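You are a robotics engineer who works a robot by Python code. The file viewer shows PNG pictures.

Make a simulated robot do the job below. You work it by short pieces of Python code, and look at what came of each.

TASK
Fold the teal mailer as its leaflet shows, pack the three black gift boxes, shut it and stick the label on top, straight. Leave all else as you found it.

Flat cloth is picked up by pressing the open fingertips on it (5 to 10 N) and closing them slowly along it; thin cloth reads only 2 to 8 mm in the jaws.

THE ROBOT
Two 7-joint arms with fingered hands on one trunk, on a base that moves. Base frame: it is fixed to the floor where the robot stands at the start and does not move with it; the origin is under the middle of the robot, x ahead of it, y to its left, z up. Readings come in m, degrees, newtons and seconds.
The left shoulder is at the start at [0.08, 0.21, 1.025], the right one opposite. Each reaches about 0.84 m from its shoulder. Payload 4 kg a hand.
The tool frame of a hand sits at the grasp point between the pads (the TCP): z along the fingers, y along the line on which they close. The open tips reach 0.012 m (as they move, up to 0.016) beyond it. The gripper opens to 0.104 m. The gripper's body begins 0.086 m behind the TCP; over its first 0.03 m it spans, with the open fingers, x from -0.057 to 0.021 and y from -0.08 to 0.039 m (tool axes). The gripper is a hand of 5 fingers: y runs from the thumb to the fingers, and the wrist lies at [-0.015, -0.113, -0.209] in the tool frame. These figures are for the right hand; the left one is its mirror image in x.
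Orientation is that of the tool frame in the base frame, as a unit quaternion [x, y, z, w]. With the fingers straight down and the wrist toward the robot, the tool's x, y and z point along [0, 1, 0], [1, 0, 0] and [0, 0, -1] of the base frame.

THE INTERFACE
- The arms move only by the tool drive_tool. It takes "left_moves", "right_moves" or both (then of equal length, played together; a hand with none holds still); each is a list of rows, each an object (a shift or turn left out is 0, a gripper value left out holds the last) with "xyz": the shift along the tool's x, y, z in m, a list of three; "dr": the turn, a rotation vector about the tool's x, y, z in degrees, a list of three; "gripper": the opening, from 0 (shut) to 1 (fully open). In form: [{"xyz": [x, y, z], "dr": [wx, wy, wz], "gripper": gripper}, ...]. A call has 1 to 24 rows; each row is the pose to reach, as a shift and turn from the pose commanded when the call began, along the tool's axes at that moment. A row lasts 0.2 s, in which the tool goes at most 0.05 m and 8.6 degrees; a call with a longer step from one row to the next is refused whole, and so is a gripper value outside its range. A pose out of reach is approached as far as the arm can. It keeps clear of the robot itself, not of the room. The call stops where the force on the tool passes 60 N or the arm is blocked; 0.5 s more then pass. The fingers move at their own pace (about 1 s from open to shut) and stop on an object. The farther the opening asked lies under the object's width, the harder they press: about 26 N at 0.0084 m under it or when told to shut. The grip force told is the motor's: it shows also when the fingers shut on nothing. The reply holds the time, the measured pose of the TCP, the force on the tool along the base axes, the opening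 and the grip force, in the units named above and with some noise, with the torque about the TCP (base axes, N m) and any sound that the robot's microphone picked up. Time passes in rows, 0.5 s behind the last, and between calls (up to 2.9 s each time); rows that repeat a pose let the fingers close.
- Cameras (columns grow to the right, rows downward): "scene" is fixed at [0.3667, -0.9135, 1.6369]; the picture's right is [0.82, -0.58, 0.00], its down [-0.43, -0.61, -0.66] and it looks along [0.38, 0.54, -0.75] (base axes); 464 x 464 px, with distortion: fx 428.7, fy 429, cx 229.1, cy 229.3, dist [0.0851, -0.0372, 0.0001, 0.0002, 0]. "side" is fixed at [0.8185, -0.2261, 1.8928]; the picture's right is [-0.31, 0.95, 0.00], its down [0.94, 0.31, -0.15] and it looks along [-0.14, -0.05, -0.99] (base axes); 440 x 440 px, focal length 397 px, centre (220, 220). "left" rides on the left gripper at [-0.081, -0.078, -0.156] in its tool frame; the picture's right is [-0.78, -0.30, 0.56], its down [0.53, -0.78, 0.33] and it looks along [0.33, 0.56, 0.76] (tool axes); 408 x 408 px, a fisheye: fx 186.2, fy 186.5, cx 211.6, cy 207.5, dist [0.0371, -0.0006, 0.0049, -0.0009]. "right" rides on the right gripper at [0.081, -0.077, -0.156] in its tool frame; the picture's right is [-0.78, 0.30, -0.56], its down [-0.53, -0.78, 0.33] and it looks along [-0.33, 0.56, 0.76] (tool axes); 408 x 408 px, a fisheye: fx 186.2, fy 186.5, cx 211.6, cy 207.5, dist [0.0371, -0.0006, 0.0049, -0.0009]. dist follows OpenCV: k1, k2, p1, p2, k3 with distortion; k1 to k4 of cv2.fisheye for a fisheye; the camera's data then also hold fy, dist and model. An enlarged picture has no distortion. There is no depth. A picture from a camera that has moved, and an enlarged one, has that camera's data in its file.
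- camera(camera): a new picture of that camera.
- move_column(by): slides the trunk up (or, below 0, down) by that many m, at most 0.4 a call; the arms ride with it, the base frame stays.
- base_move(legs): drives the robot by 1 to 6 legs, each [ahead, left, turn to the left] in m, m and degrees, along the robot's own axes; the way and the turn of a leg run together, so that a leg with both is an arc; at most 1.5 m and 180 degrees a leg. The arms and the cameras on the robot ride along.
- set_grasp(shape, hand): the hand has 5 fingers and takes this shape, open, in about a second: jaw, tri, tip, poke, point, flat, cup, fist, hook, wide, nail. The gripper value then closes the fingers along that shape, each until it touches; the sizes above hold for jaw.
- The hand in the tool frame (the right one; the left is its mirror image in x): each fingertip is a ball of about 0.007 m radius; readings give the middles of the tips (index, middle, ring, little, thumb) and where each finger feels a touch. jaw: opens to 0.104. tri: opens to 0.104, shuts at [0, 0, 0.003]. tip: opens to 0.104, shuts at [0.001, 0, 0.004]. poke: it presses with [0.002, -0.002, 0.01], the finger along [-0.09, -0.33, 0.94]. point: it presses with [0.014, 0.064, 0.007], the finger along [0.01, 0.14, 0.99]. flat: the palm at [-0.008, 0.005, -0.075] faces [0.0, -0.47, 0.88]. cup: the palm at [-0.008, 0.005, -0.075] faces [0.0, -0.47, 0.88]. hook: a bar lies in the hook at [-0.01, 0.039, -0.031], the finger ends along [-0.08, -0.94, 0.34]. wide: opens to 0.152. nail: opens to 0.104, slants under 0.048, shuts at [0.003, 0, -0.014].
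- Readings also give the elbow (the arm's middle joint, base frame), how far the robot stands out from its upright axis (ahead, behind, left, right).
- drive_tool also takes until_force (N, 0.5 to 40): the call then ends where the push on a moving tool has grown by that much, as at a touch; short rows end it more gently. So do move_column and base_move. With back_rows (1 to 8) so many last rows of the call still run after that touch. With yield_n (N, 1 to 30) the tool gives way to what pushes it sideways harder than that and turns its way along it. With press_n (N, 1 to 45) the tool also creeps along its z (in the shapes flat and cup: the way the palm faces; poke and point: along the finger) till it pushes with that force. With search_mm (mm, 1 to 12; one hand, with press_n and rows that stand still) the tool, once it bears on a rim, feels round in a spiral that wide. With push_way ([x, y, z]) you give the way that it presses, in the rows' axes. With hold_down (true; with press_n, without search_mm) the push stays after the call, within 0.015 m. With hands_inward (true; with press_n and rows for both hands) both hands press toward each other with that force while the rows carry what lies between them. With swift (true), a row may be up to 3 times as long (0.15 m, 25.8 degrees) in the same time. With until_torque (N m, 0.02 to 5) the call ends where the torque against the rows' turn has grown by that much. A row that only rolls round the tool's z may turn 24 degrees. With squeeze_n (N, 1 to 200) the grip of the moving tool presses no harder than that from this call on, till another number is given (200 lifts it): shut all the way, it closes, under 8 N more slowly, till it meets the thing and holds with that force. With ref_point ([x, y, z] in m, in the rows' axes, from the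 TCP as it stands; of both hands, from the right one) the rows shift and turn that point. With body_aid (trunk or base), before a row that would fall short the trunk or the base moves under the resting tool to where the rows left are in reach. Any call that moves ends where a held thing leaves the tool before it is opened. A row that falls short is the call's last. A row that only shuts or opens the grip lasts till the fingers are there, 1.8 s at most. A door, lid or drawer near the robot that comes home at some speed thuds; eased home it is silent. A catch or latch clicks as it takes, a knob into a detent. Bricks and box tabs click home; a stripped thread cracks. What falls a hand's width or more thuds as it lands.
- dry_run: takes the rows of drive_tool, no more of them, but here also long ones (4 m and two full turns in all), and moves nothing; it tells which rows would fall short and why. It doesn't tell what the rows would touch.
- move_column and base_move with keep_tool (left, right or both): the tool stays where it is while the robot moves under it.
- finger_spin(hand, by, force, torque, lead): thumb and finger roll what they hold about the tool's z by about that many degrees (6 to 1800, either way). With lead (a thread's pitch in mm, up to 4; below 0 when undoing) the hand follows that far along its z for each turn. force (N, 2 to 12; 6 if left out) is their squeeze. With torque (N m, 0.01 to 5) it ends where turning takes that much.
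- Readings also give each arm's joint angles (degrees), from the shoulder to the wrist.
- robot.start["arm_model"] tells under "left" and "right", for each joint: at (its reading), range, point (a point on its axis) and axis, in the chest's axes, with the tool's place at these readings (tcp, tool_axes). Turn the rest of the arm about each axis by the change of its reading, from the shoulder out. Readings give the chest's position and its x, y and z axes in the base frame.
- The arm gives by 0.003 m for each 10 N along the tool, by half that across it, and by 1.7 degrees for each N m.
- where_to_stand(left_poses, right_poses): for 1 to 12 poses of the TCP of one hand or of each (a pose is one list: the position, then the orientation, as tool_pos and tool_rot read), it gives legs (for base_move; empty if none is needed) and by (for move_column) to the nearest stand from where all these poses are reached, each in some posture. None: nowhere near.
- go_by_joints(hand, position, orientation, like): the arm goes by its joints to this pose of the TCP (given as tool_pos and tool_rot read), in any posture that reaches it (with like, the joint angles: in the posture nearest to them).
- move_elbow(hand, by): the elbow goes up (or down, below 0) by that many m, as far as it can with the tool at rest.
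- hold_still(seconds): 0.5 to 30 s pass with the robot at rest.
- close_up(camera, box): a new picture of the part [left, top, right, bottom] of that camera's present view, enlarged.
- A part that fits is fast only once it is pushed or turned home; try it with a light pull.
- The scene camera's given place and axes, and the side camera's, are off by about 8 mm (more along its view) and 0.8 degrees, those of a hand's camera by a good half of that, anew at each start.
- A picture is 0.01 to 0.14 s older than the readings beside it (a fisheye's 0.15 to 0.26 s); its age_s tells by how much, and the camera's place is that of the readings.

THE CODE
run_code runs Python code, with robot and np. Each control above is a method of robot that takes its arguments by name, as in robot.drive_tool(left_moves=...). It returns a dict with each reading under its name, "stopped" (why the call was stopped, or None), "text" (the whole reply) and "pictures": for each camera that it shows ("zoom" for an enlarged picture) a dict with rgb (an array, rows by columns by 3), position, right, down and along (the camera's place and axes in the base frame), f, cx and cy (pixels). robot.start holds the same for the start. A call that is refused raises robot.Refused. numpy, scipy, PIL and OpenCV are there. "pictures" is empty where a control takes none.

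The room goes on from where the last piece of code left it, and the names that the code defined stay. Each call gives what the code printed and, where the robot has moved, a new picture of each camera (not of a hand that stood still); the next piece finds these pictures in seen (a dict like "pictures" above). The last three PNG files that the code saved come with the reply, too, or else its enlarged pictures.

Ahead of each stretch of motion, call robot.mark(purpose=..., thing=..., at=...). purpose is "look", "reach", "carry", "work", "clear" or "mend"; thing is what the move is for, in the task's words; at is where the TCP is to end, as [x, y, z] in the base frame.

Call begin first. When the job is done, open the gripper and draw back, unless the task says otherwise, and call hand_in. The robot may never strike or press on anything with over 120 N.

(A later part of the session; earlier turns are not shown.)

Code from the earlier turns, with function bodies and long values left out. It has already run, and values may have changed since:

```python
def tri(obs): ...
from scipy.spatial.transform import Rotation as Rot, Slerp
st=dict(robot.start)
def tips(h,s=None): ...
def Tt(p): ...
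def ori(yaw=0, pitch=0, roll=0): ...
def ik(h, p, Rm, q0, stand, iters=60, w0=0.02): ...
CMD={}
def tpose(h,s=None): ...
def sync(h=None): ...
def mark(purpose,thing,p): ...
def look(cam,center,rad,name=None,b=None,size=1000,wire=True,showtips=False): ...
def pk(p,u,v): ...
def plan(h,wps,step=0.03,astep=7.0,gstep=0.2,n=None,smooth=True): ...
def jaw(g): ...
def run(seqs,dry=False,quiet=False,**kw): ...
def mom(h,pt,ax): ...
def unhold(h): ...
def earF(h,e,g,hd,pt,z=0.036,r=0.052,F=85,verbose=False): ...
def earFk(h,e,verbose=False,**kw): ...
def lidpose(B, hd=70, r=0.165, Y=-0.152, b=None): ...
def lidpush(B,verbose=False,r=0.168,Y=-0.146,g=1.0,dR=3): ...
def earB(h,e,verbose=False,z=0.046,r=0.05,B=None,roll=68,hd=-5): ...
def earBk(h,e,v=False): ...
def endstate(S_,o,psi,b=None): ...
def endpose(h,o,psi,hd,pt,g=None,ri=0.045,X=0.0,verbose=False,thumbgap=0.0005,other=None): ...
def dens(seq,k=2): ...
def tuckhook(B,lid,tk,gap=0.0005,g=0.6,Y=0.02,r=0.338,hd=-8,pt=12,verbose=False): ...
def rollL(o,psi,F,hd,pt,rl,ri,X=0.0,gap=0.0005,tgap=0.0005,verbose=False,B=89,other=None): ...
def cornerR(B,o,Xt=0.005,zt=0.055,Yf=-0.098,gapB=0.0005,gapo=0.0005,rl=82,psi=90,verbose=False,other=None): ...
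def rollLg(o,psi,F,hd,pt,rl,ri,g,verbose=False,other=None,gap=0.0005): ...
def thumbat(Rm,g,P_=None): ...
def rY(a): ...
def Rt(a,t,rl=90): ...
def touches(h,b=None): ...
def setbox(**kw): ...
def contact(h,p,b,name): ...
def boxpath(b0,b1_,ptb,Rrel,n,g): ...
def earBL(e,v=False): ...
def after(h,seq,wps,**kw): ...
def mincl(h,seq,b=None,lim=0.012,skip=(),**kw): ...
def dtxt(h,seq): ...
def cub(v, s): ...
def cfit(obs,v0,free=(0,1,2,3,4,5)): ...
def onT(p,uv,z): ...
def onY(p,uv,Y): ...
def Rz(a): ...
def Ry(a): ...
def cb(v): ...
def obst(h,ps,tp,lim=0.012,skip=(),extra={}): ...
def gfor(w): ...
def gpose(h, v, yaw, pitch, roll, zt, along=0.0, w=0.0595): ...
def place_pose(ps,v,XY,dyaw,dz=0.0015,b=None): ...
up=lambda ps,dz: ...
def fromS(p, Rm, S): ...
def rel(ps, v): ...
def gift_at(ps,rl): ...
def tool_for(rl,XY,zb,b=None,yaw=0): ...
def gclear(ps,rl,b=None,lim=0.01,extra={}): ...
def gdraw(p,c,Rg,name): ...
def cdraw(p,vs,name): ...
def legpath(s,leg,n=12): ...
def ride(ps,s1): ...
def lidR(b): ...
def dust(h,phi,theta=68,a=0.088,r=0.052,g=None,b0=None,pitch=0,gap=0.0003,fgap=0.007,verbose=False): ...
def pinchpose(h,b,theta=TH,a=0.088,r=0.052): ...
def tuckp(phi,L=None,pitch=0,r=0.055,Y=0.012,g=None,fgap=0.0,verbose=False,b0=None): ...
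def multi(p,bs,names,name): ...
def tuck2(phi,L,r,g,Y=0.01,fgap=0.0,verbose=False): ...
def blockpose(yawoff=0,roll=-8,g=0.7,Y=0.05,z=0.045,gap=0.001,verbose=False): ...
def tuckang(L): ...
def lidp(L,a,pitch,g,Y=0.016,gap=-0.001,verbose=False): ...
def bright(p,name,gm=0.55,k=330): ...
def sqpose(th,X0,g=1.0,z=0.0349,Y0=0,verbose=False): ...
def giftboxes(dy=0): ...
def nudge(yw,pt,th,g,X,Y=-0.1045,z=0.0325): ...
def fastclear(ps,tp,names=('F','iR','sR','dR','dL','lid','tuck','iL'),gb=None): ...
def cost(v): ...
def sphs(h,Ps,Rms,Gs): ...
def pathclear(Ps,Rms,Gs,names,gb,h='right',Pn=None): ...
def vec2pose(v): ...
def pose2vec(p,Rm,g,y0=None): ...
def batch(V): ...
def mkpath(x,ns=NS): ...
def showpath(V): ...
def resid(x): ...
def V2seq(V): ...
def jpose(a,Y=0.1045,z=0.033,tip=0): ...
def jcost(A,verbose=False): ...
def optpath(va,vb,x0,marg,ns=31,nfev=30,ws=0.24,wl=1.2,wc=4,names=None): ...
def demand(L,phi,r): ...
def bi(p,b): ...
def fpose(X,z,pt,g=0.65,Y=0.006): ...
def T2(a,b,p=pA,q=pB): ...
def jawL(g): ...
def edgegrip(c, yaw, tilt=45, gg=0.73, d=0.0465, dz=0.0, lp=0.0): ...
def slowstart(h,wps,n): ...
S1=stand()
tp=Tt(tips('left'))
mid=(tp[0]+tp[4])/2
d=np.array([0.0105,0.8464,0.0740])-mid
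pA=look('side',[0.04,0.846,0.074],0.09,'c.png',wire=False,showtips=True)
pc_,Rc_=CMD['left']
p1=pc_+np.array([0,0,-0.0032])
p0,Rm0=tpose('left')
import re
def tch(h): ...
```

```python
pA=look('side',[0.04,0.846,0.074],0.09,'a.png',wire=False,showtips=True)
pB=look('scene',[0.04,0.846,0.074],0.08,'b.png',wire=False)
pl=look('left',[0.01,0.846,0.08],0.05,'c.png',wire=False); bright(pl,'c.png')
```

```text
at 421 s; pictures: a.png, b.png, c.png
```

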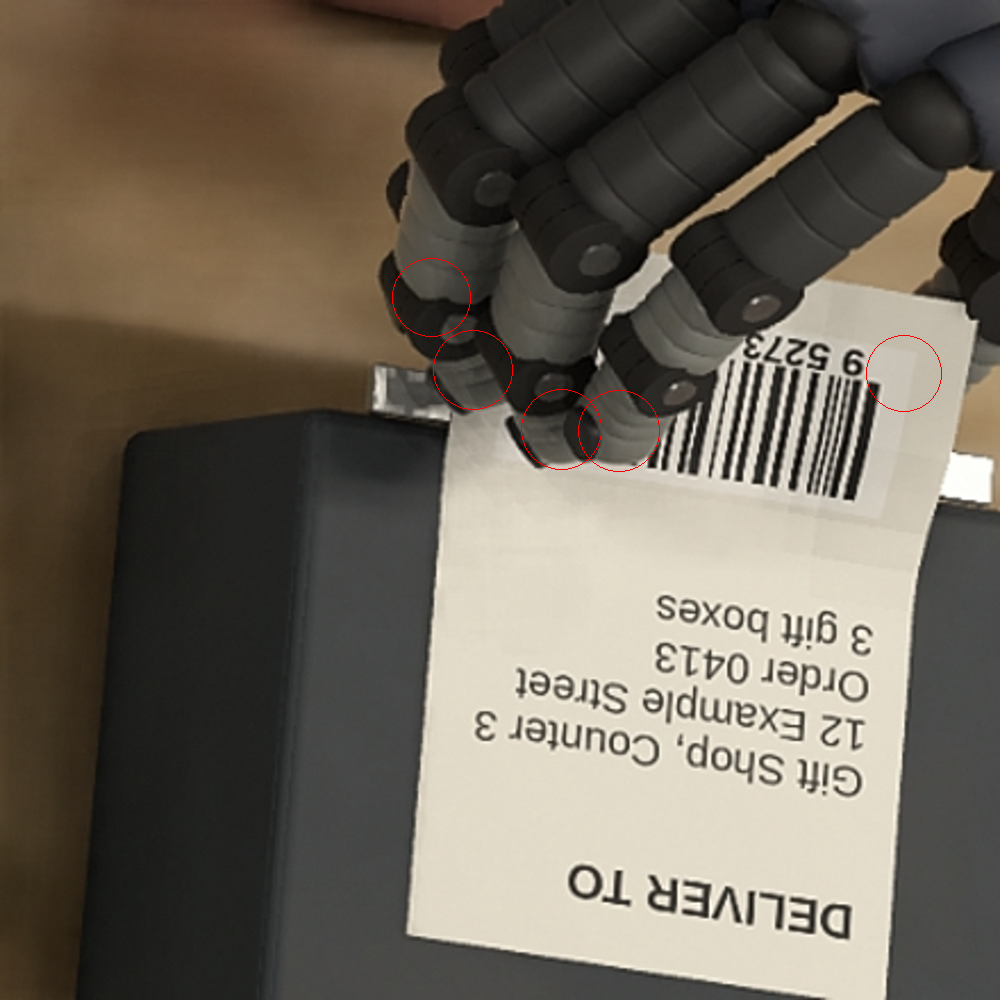

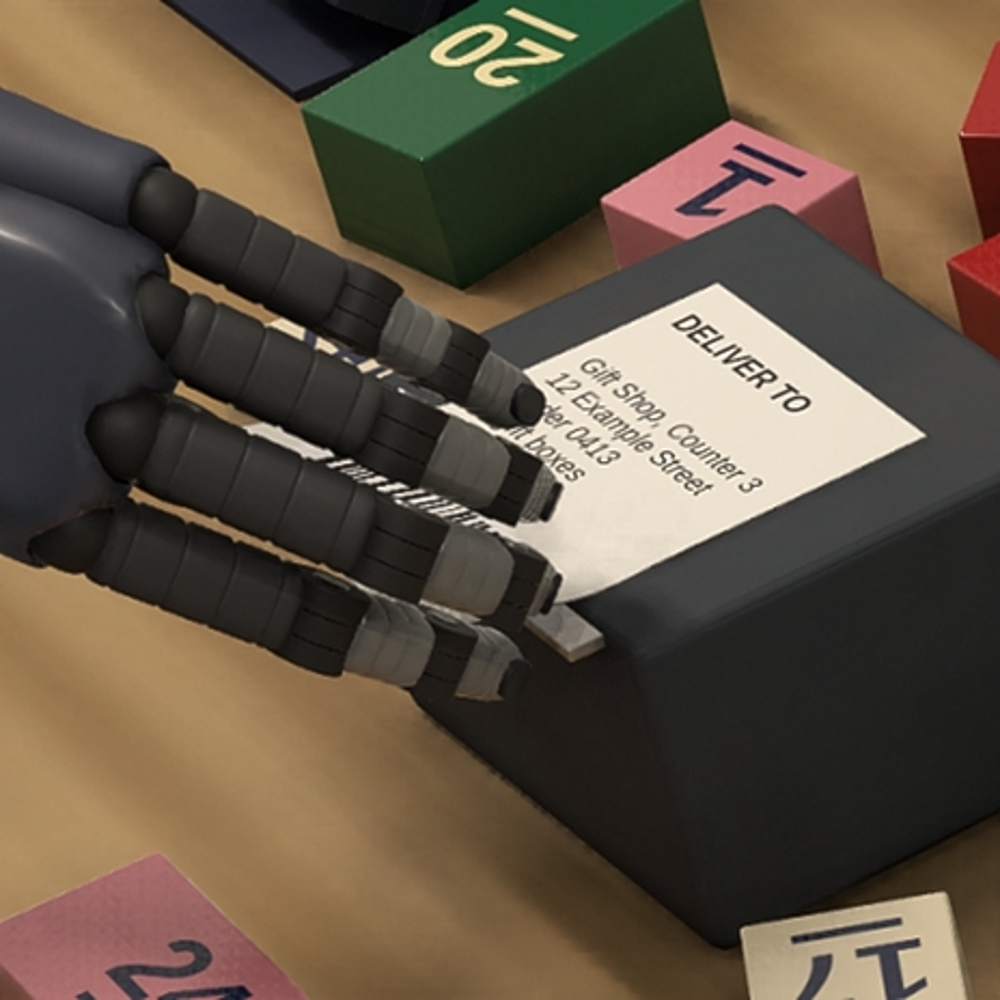

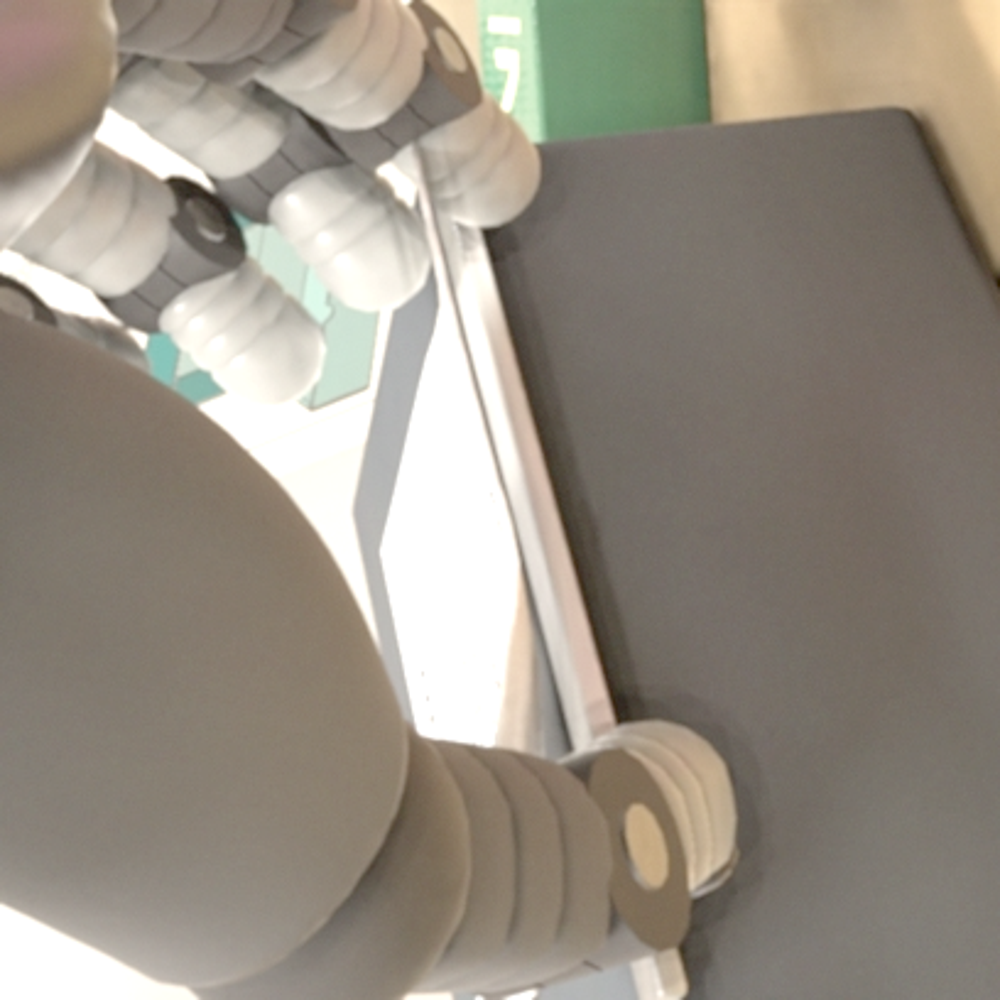

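```python
pc_,Rc_=CMD['left']
mark('mend','label whose free end bent up',pc_)
r=run({'left':[(pc_,Rc_,0.75),(pc_,Rc_,0.88),(pc_,Rc_,0.95),(pc_,Rc_,0.95)]})
pA=look('side',[0.04,0.846,0.074],0.09,'a.png',wire=False)
pl=look('left',[0.02,0.846,0.074],0.06,'c.png',wire=False)
```

```text
t 423.1 stopped: None ["left joints allow a turn about the tool's z of: [50.0, -120.0]"]
   left [0.01   0.848  0.0771] [-84.4   4.6  44.7] F [0.  0.  0.4] open 0.0972 ff 0.0 q [42, 48, 3, 40, 56, -91, -148]
at 423 s; pictures: scene, left, side, a.png, c.png
```

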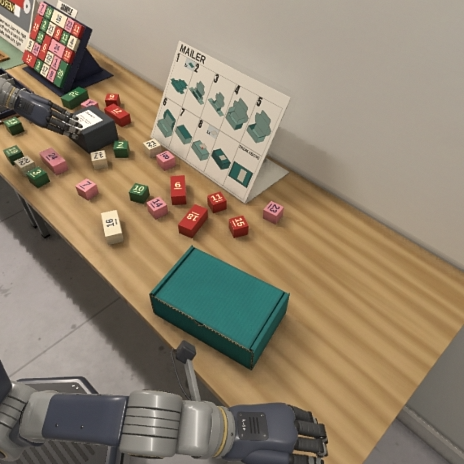

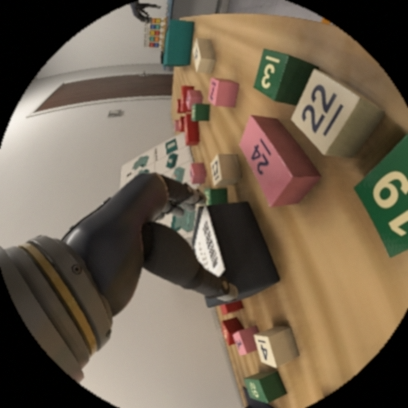

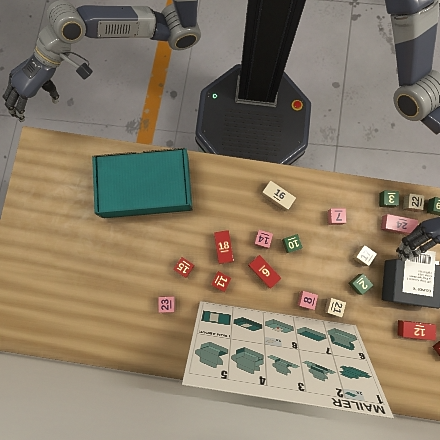

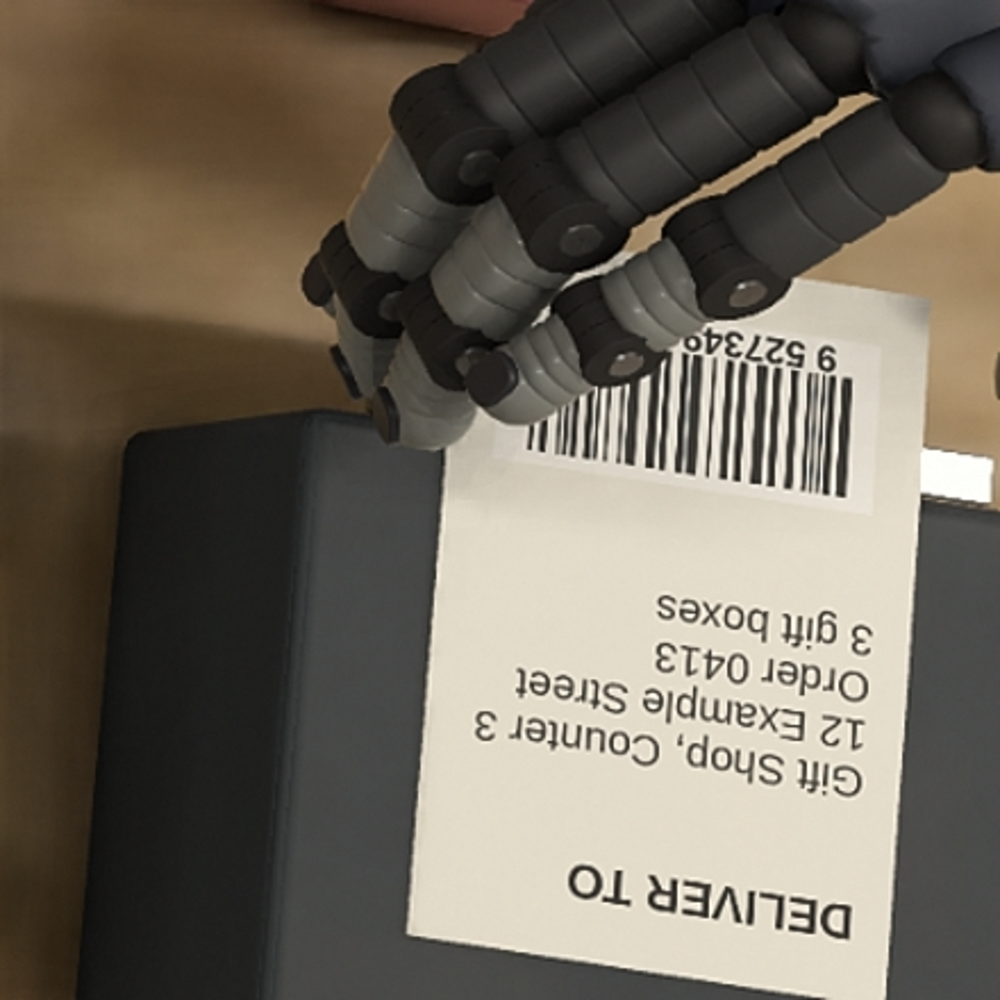

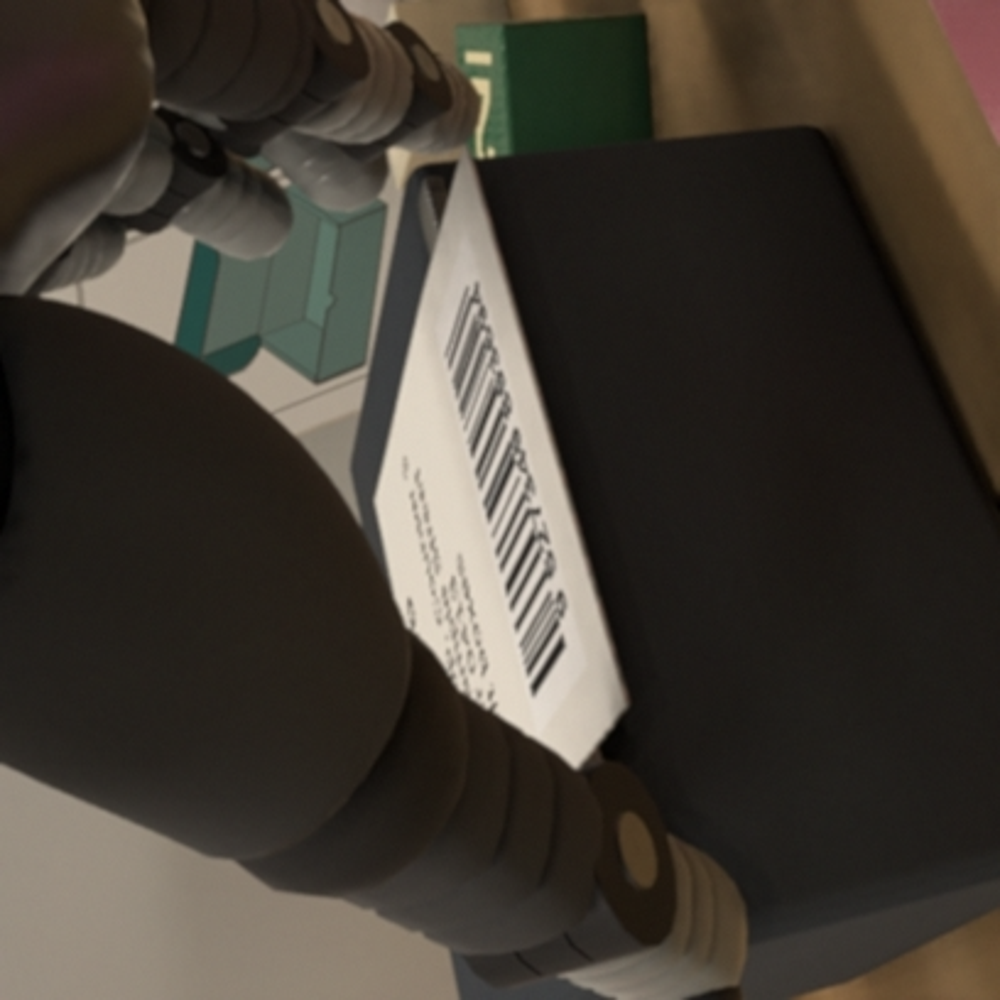

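```python
EX={'label':(np.array([0.0564,0.8462,0.0735]),np.eye(3),np.array([0.057,0.038,0.0005])),'bar':(np.array([0.028,0.8462,0.0715]),np.eye(3),np.array([0.0042,0.05,0.0018]))}
RG=ori(0.1,50,0); pG=np.array([0.014,0.8452,0.084])
pc_,Rc_=CMD['left']; Rmid=Slerp([0,1],Rot.from_matrix([Rc_,RG]))([0.1,0.55]).as_matrix()
w=[(pc_+[-0.022,0,0.012],Rmid[0],0.9),([-0.04,0.846,0.098],Rmid[1],0.6),([-0.028,0.8452,0.085],RG,0.38),(pG,RG,0.38)]
sA=plan('left',w,step=0.014,astep=7); print(len(sA))
for x in sA: print(np.round(x[0],3),round(x[2],2),obst('left',x[:2],jaw(x[2]),0.02,extra=EX))
print(obst('left',(pG,RG),jaw(0),0.03,extra=EX)); print(dtxt('left',sA))
q=st['left_joint angles']
for x in sA[::3]+[sA[-1]]:
    q,err,el,mg=ik('left',x[0],x[1],q,S1,w0=0.005); print(np.round(q).astype(int),round(err,4),np.round(el,2),round(mg))
```

```text
16
[-0.004  0.848  0.085] 0.92 {'label': ('idxT', 11), 'bar': ('midT', 18)}
[-0.013  0.848  0.09 ] 0.89 {'label': ('idxT', 17)}
[-0.021  0.848  0.092] 0.84 {}
[-0.028  0.847  0.094] 0.78 {}
[-0.033  0.847  0.096] 0.73 {}
[-0.038  0.846  0.097] 0.67 {}
[-0.04   0.846  0.098] 0.62 {}
[-0.04   0.846  0.098] 0.58 {}
[-0.039  0.846  0.096] 0.54 {}
[-0.037  0.845  0.092] 0.5 {}
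[-0.035  0.845  0.089] 0.46 {}
[-0.032  0.845  0.086] 0.42 {}
[-0.028  0.845  0.085] 0.38 {}
[-0.019  0.845  0.084] 0.38 {}
[-0.004  0.845  0.084] 0.38 {'label': ('thbT', 15)}
[0.014 0.845 0.084] 0.38 {'label': ('thb2', 4), 'bar': ('thbT', 20)}
{'disp': ('idxT', 10), 'label': ('thbT', -6), 'bar': ('thbT', 5)}
every row is in reach
[  44   45    1   46   60  -91 -143] 0.0 [-0.36  0.75  0.2 ] 24
[  45   36    5   56   67  -89 -129] 0.0 [-0.39  0.72  0.18] 26
[  44   27   10   65   73  -81 -116] 0.0 [-0.41  0.69  0.15] 34
[  39   20   15   70   80  -68 -104] 0.0 [-0.43  0.66  0.14] 47
[ 32  13  17  74  85 -50 -92] 0.0 [-0.45  0.63  0.13] 65
[ 29  19  16  66  86 -46 -94] 0.0 [-0.43  0.64  0.14] 64
[ 29  19  16  66  86 -46 -94] 0.0 [-0.43  0.64  0.14] 64
at 423 s; pictures: scene, side
```

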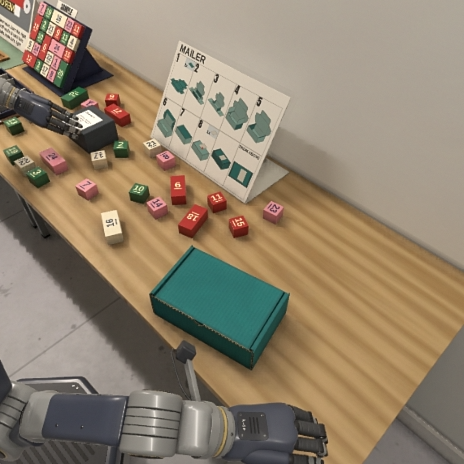

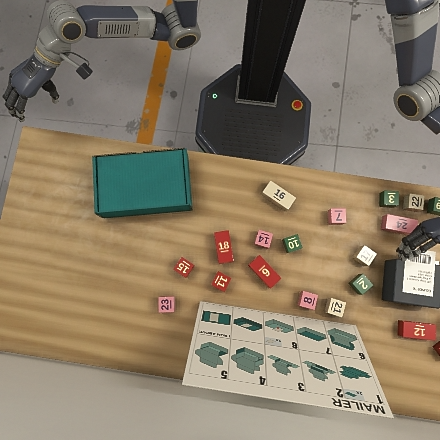

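```python
mark('reach','label on its dispenser',pG)
sB=sA[:-2]+after('left',sA[:-2],[(pG,RG,0.38)],step=0.009)
r=run({'left':sB+[sB[-1]]})
print(np.round(Tt(tips('left')),4))
pl=look('left',[0.02,0.846,0.078],0.06,'a.png',wire=False,showtips=True)
pB=look('scene',[0.02,0.846,0.074],0.08,'b.png',wire=False)
```

```text
t 427.7 stopped: None ["left joints allow a turn about the tool's z of: [130.0, -30.0]"]
   left [0.0139 0.8476 0.0831] [ 0.1 50.1  0.2] F [-0.6  0.5 -1.6] open 0.0397 ff 0.2 q [25, 20, 24, 66, 83, -49, -95]
[[ 0.0347  0.8418  0.1015]
 [ 0.0343  0.8571  0.1011]
 [ 0.0316  0.874   0.1038]
 [ 0.0236  0.8893  0.1126]
 [-0.0016  0.8479  0.0601]]
at 428 s; pictures: scene, left, side, a.png, b.png
```

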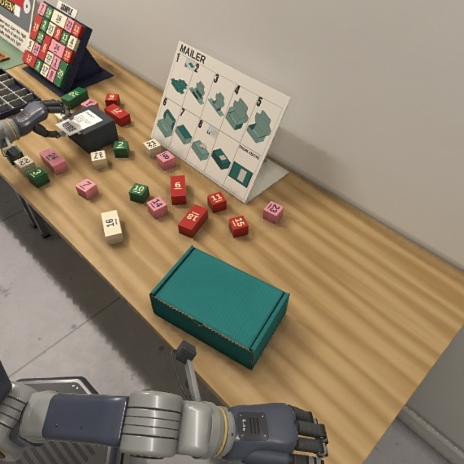

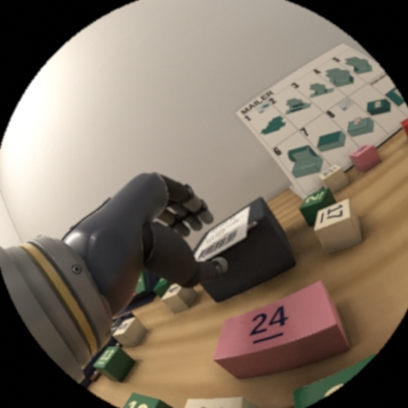

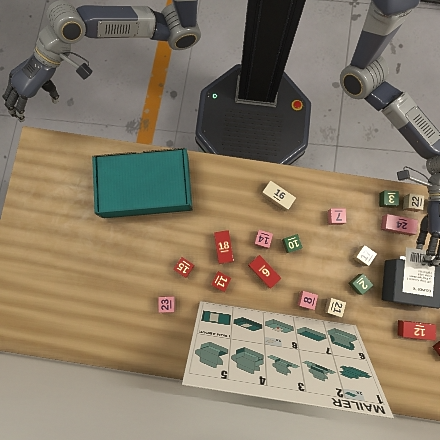

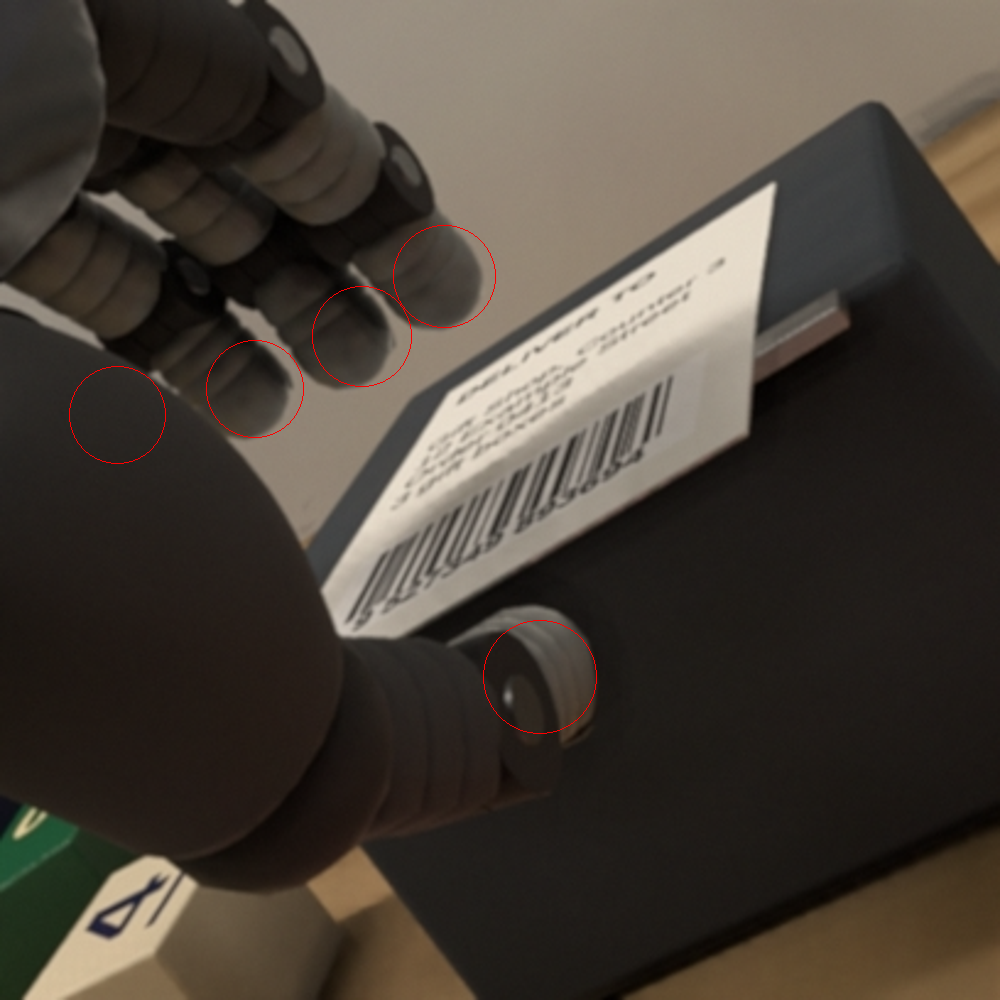

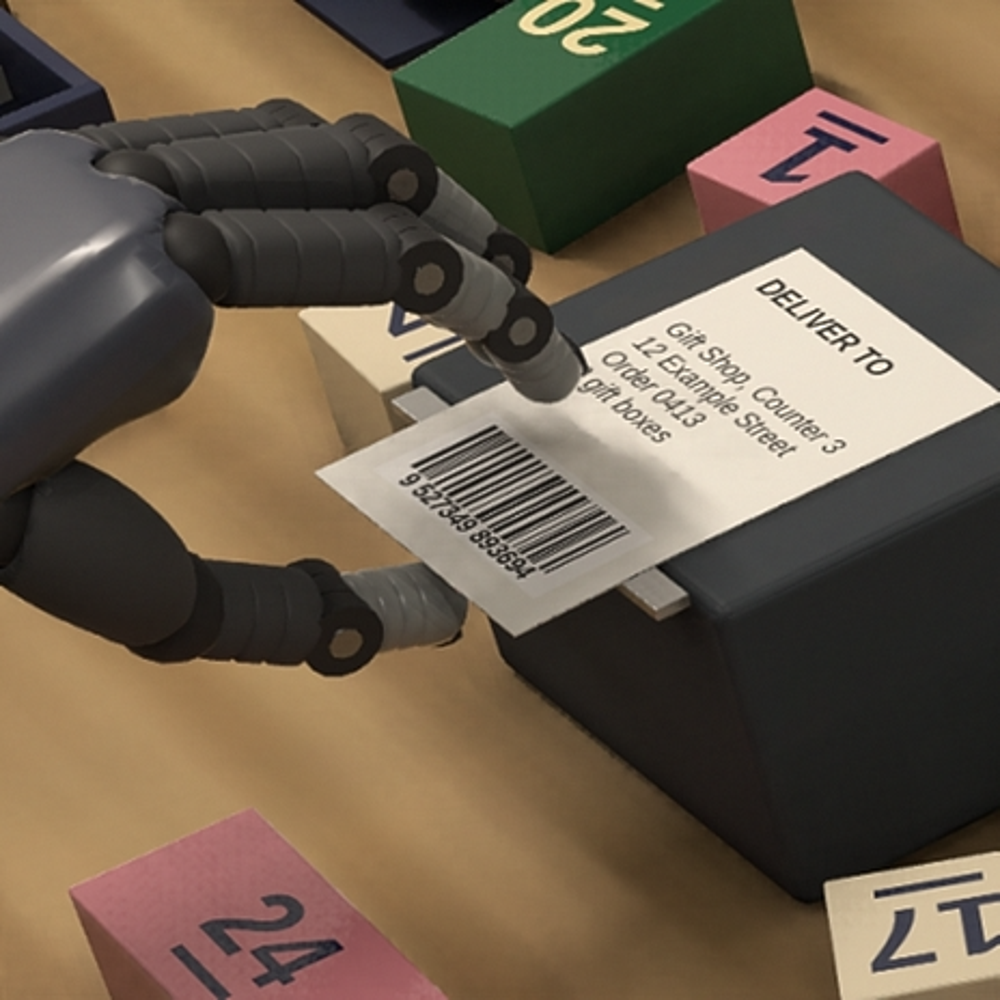

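```python
p0,Rm0=CMD['left']; p1=p0+np.array([0.001,-0.002,0.0005]); print(np.round(p0,4))
mark('work','label on its dispenser',p1)
r=run({'left':[(p1,Rm0,g) for g in (0.28,0.2,0.12,0.05,0.0,0.0,0.0)]},squeeze_n=12)
print(np.round(Tt(tips('left')),4)); print(tch('left'),st.get('left_mean force'))
pl=look('left',[0.02,0.846,0.078],0.06,'a.png',wire=False)
pB=look('scene',[0.03,0.846,0.074],0.08,'b.png',wire=False)
pA=look('side',[0.04,0.846,0.074],0.09,'c.png',wire=False)
```

```text
[0.0139 0.8476 0.0831]
t 430.9 stopped: None ['left_touch: [[-0.0056, 0.0007, 0.0053], [0.0109, 0.0011, 0.0051], [0.0277, -0.0005, 0.0021], -, [-0.0001, 0.0002, 0.0012]]', "left joints allow a turn about the tool's z of: [130.0, -30.0]"]
   left [0.0158 0.8442 0.0841] [-0.3 50.2  0.2] F [ 1.9 -0.7  0.7] open 0.0 ff 11.9 q [24, 20, 24, 66, 83, -49, -95]
[[0.023  0.8377 0.0859]
 [0.0226 0.8552 0.0864]
 [0.0191 0.8721 0.0878]
 [0.0089 0.8859 0.0943]
 [0.0131 0.8447 0.0783]]
[[0.0203, 0.8386, 0.0812], [0.0205, 0.8551, 0.0817], [0.0173, 0.8719, 0.0825], None, [0.0169, 0.8441, 0.0835]] [0.31, 0.1, 0.42]
at 431 s; pictures: scene, left, side, a.png, b.png, c.png
```

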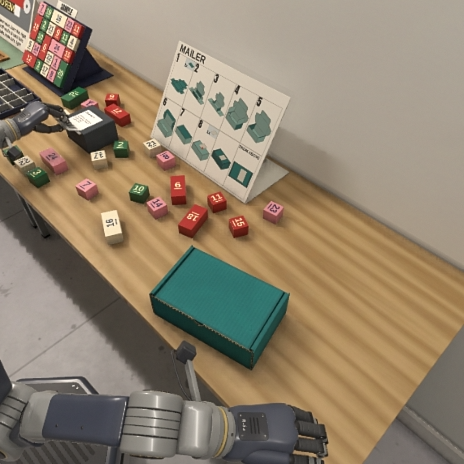

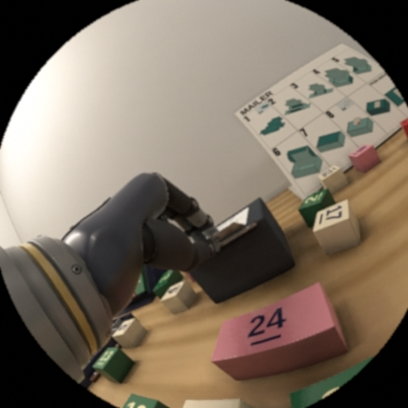

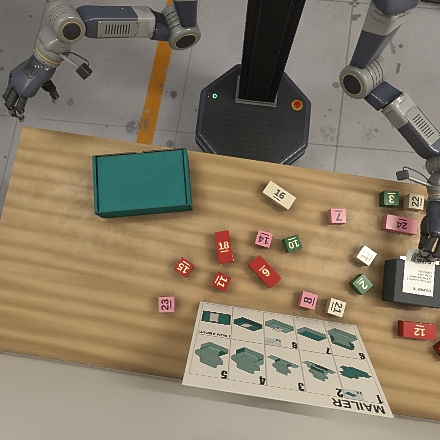

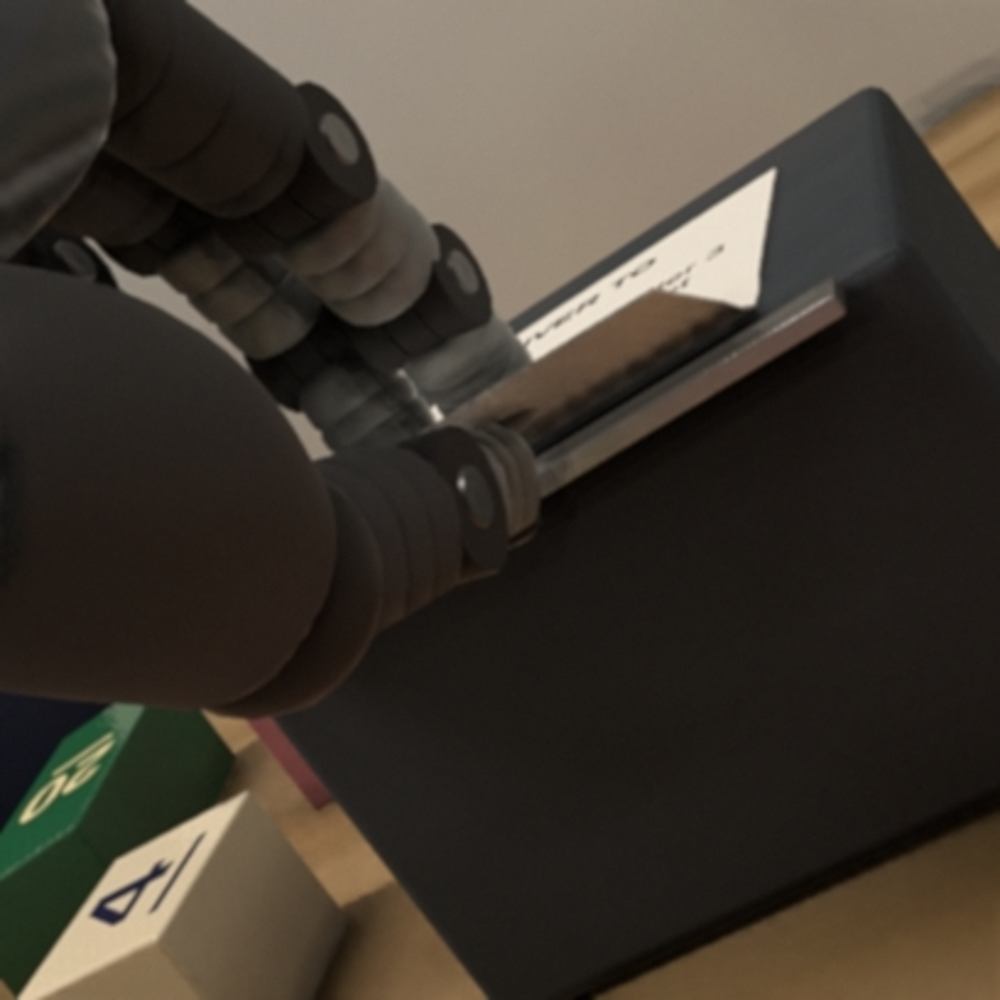

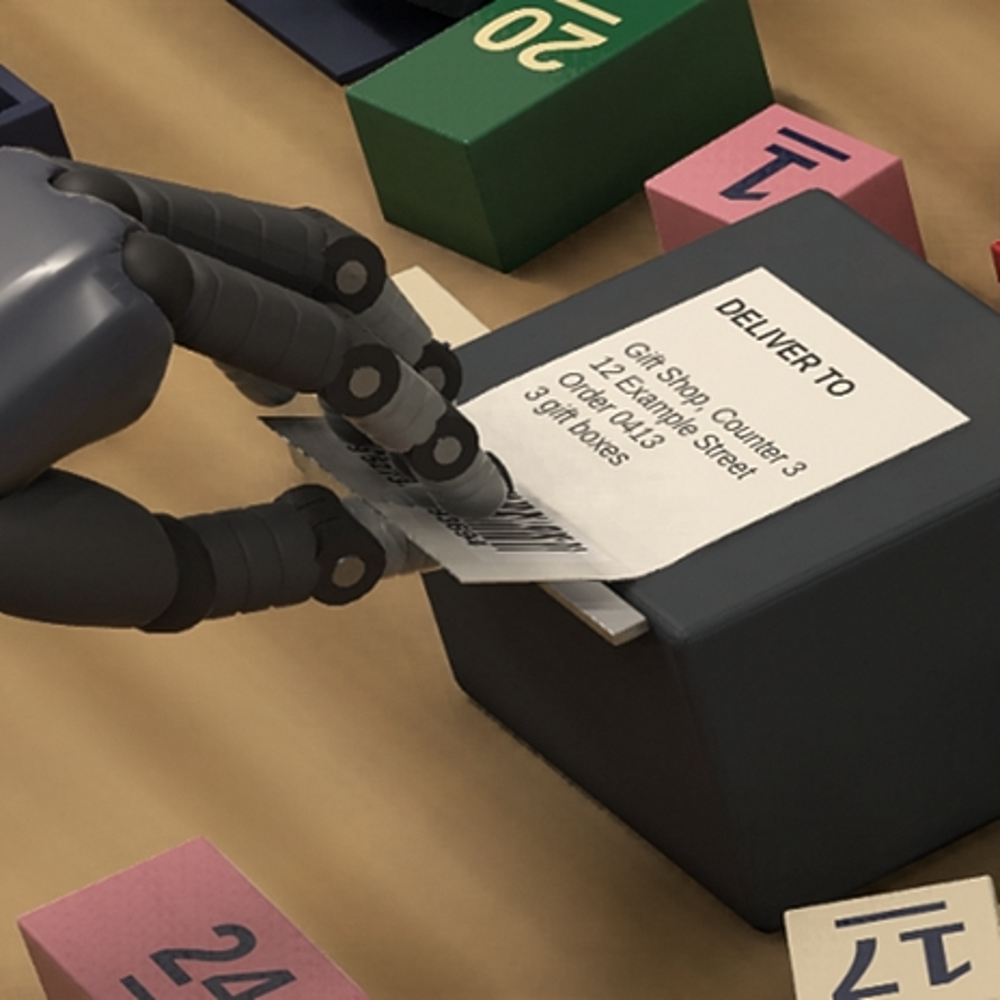

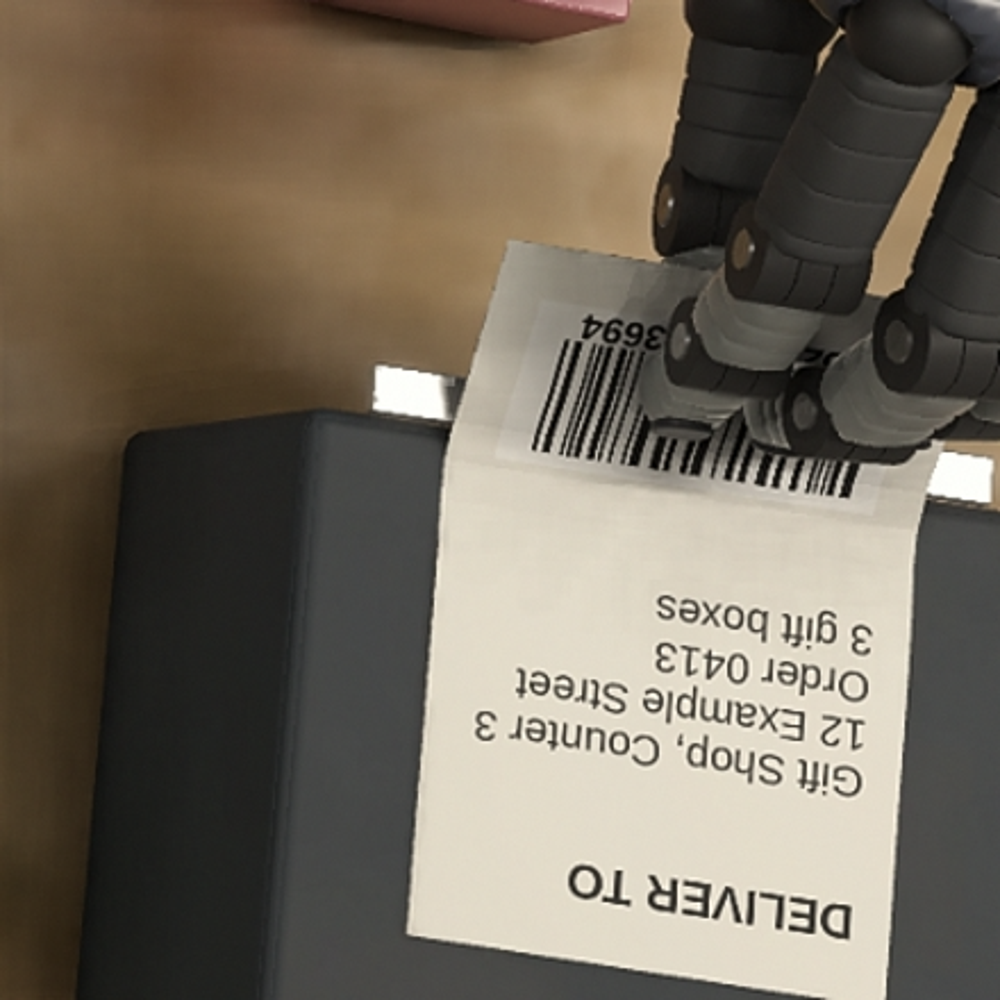

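```python
p0,Rm0=CMD['left']
w=[(p0+[0.007,0,0.02],ori(0.1,48,0),0),(p0+[0.018,0,0.045],ori(0.1,45,0),0),(p0+[0.029,0,0.07],ori(0.1,42,0),0),(p0+[0.032,0,0.10],ori(0.1,42,0),0)]
seq=plan('left',w,step=0.007); print(len(seq))
mark('carry','label, peeled off its dispenser',w[-1][0])
r=run({'left':seq},until_force=7)
print(tch('left'))
pl=look('left',[0.08,0.846,0.13],0.1,'a.png',wire=False)
pB=look('scene',[0.07,0.846,0.12],0.11,'b.png',wire=False)
pA=look('side',[0.07,0.846,0.12],0.11,'c.png',wire=False)
```

```text
16
t 435.7 stopped: None ['left_touch: [[-0.0078, 0.0011, 0.0022], [0.0123, 0.0009, 0.0027], -, -, [0.0002, 0.0015, 0.0032]]', "left joints allow a turn about the tool's z of: [150.0, -230.0]"]
   left [0.0473 0.8455 0.1844] [ 0.3 42.2  0.2] F [-0.3  0.8 -0.4] open 0.0 ff 11.7 q [25, 30, 18, 78, 52, -52, -59]
[[0.0497, 0.8377, 0.1835], [0.0498, 0.8578, 0.183], None, None, [0.0506, 0.8457, 0.183]]
at 436 s; pictures: scene, left, side, a.png, b.png, c.png
```

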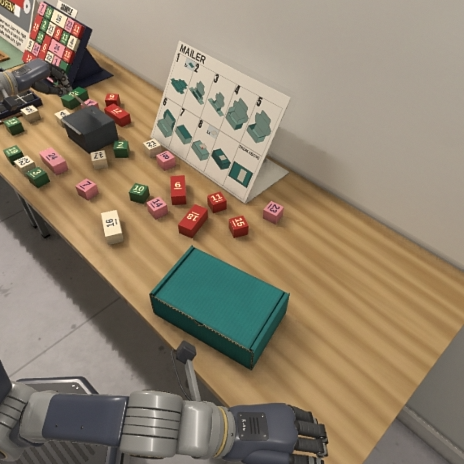

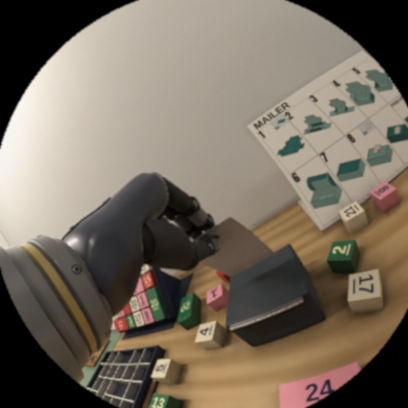

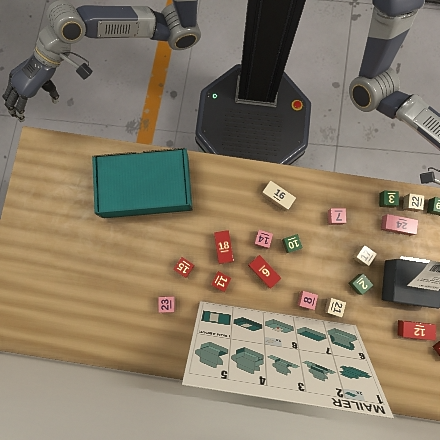

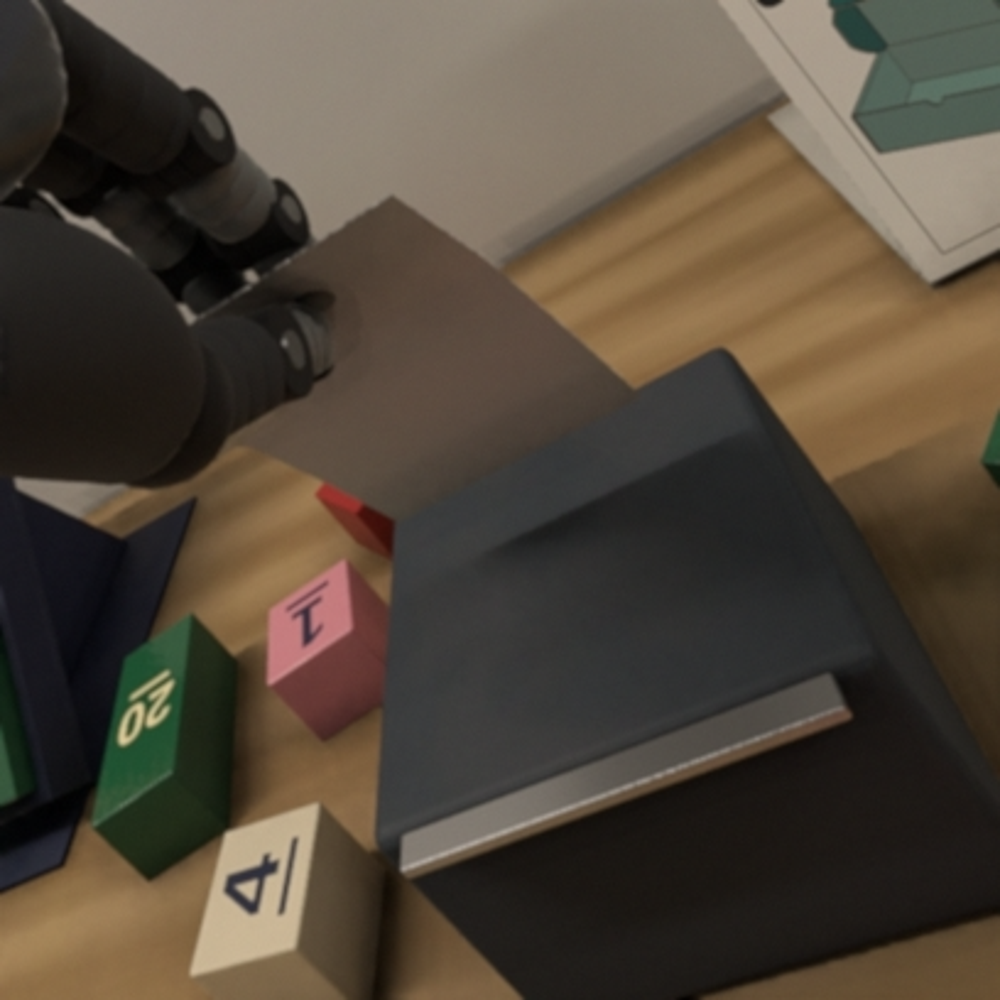

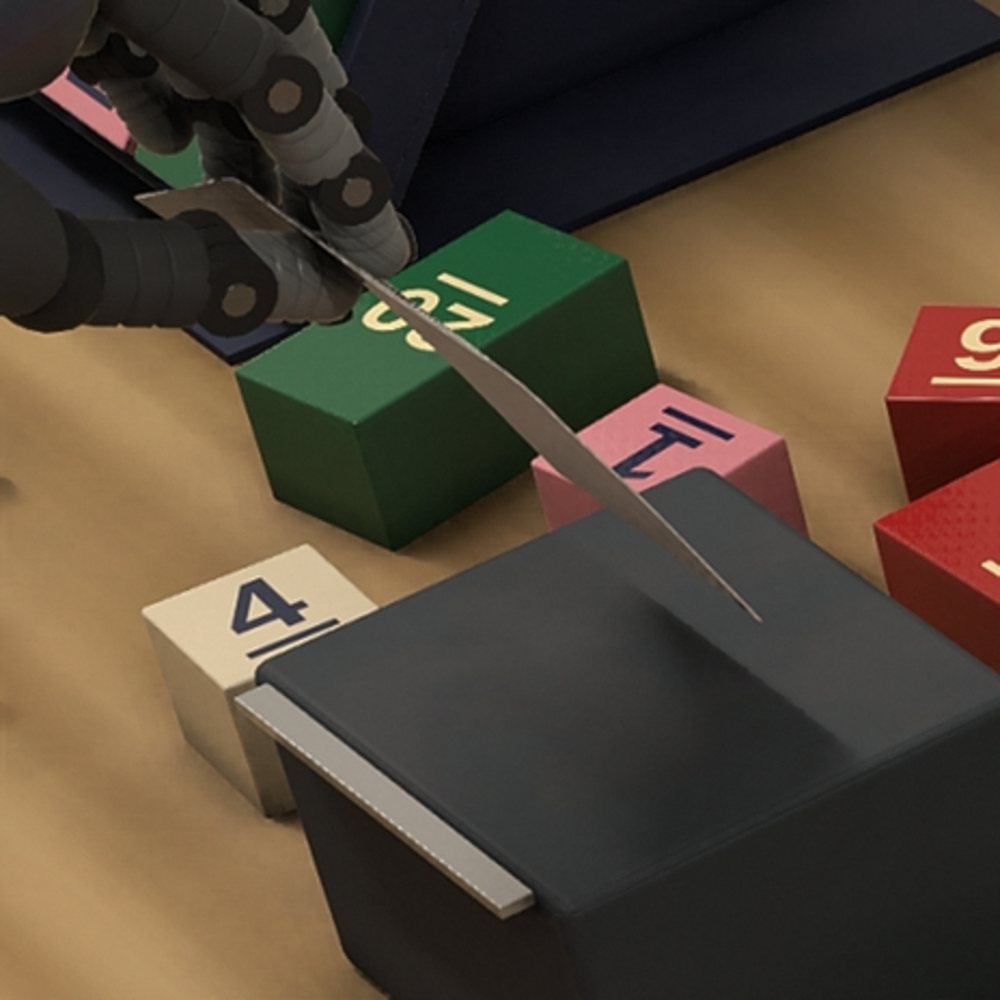

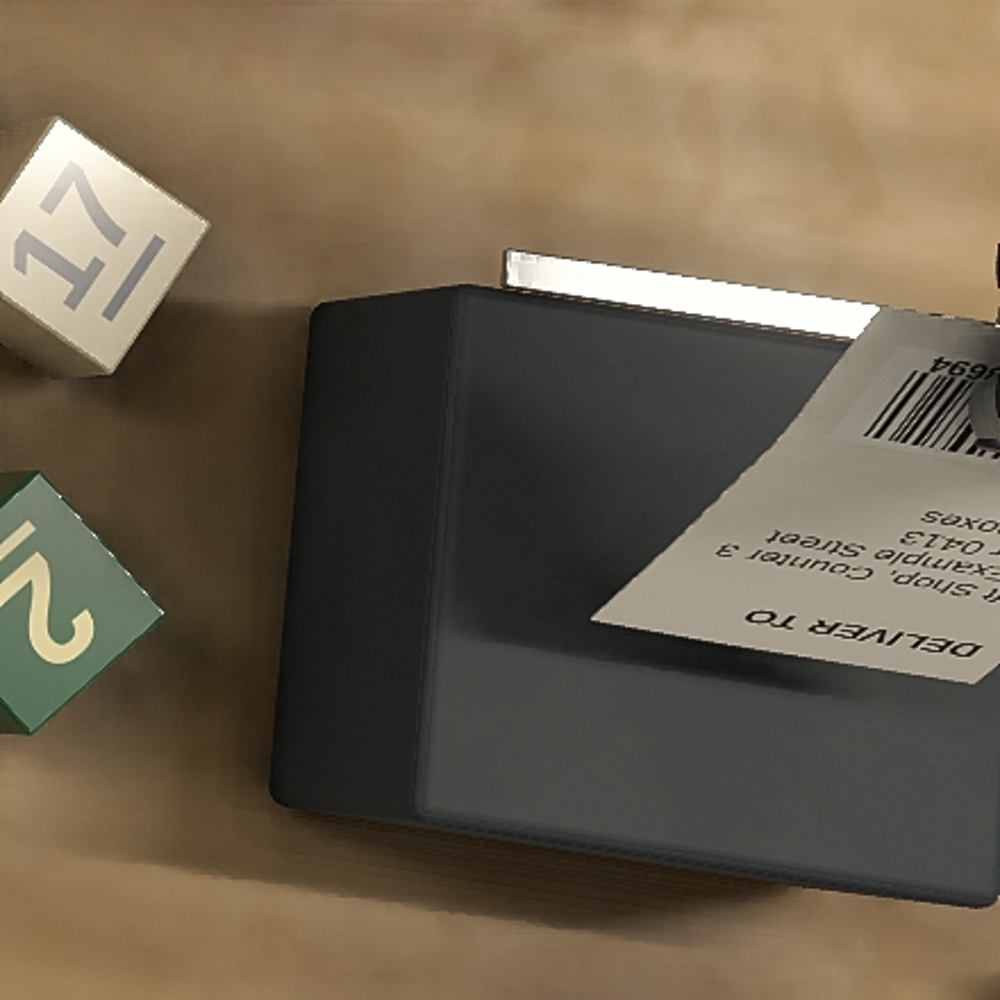

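```python
def T3(*o):
    X,res=tri([(p,pk(p,*uv)[1]) for p,uv in o]); return Tt(X),np.round(np.array(res)*1000,1)
p0,Rm0=tpose('left'); C={}
for n,o in [('BR',[(pA,(592,621)),(pB,(761,622))]),('BL',[(pA,(975,684)),(pB,(556,470))]),('FR',[(pA,(880,306)),(pl,(391,196))]),('BRl',[(pA,(592,621)),(pl,(633,390))]),('BLl',[(pA,(975,684)),(pl,(395,520))])]:
    X,res=T3(*o); C[n]=Rm0.T@(X-p0); print(n,np.round(X,4),res,'tool',np.round(C[n],4))
print(np.linalg.norm(C['BR']-C['FR']),np.linalg.norm(C['BR']-C['BL']))
for n,uv in [('bar FR',(508,249))]: print(n,np.round(onT(pA,uv,0.0733),4))
```

```text
BR [0.0976 0.8073 0.0988] [0.1 0.1] tool [-0.0386 -0.0204  0.097 ]
BL [0.0984 0.8834 0.0986] [0.3 0.3] tool [ 0.0375 -0.0198  0.098 ]
FR [0.0398 0.8091 0.1975] [1.2 1.2] tool [-0.0363  0.0032 -0.0149]
BRl [0.0979 0.8082 0.1004] [1.6 1.6] tool [-0.0377 -0.019   0.096 ]
BLl [0.0983 0.8848 0.0984] [1.3 1.3] tool [ 0.0389 -0.02    0.0981]
0.1143914384913773 0.07611152970053953
bar FR [0.0235 0.7962 0.0733]
at 436 s; pictures: none, as the robot has not moved
```

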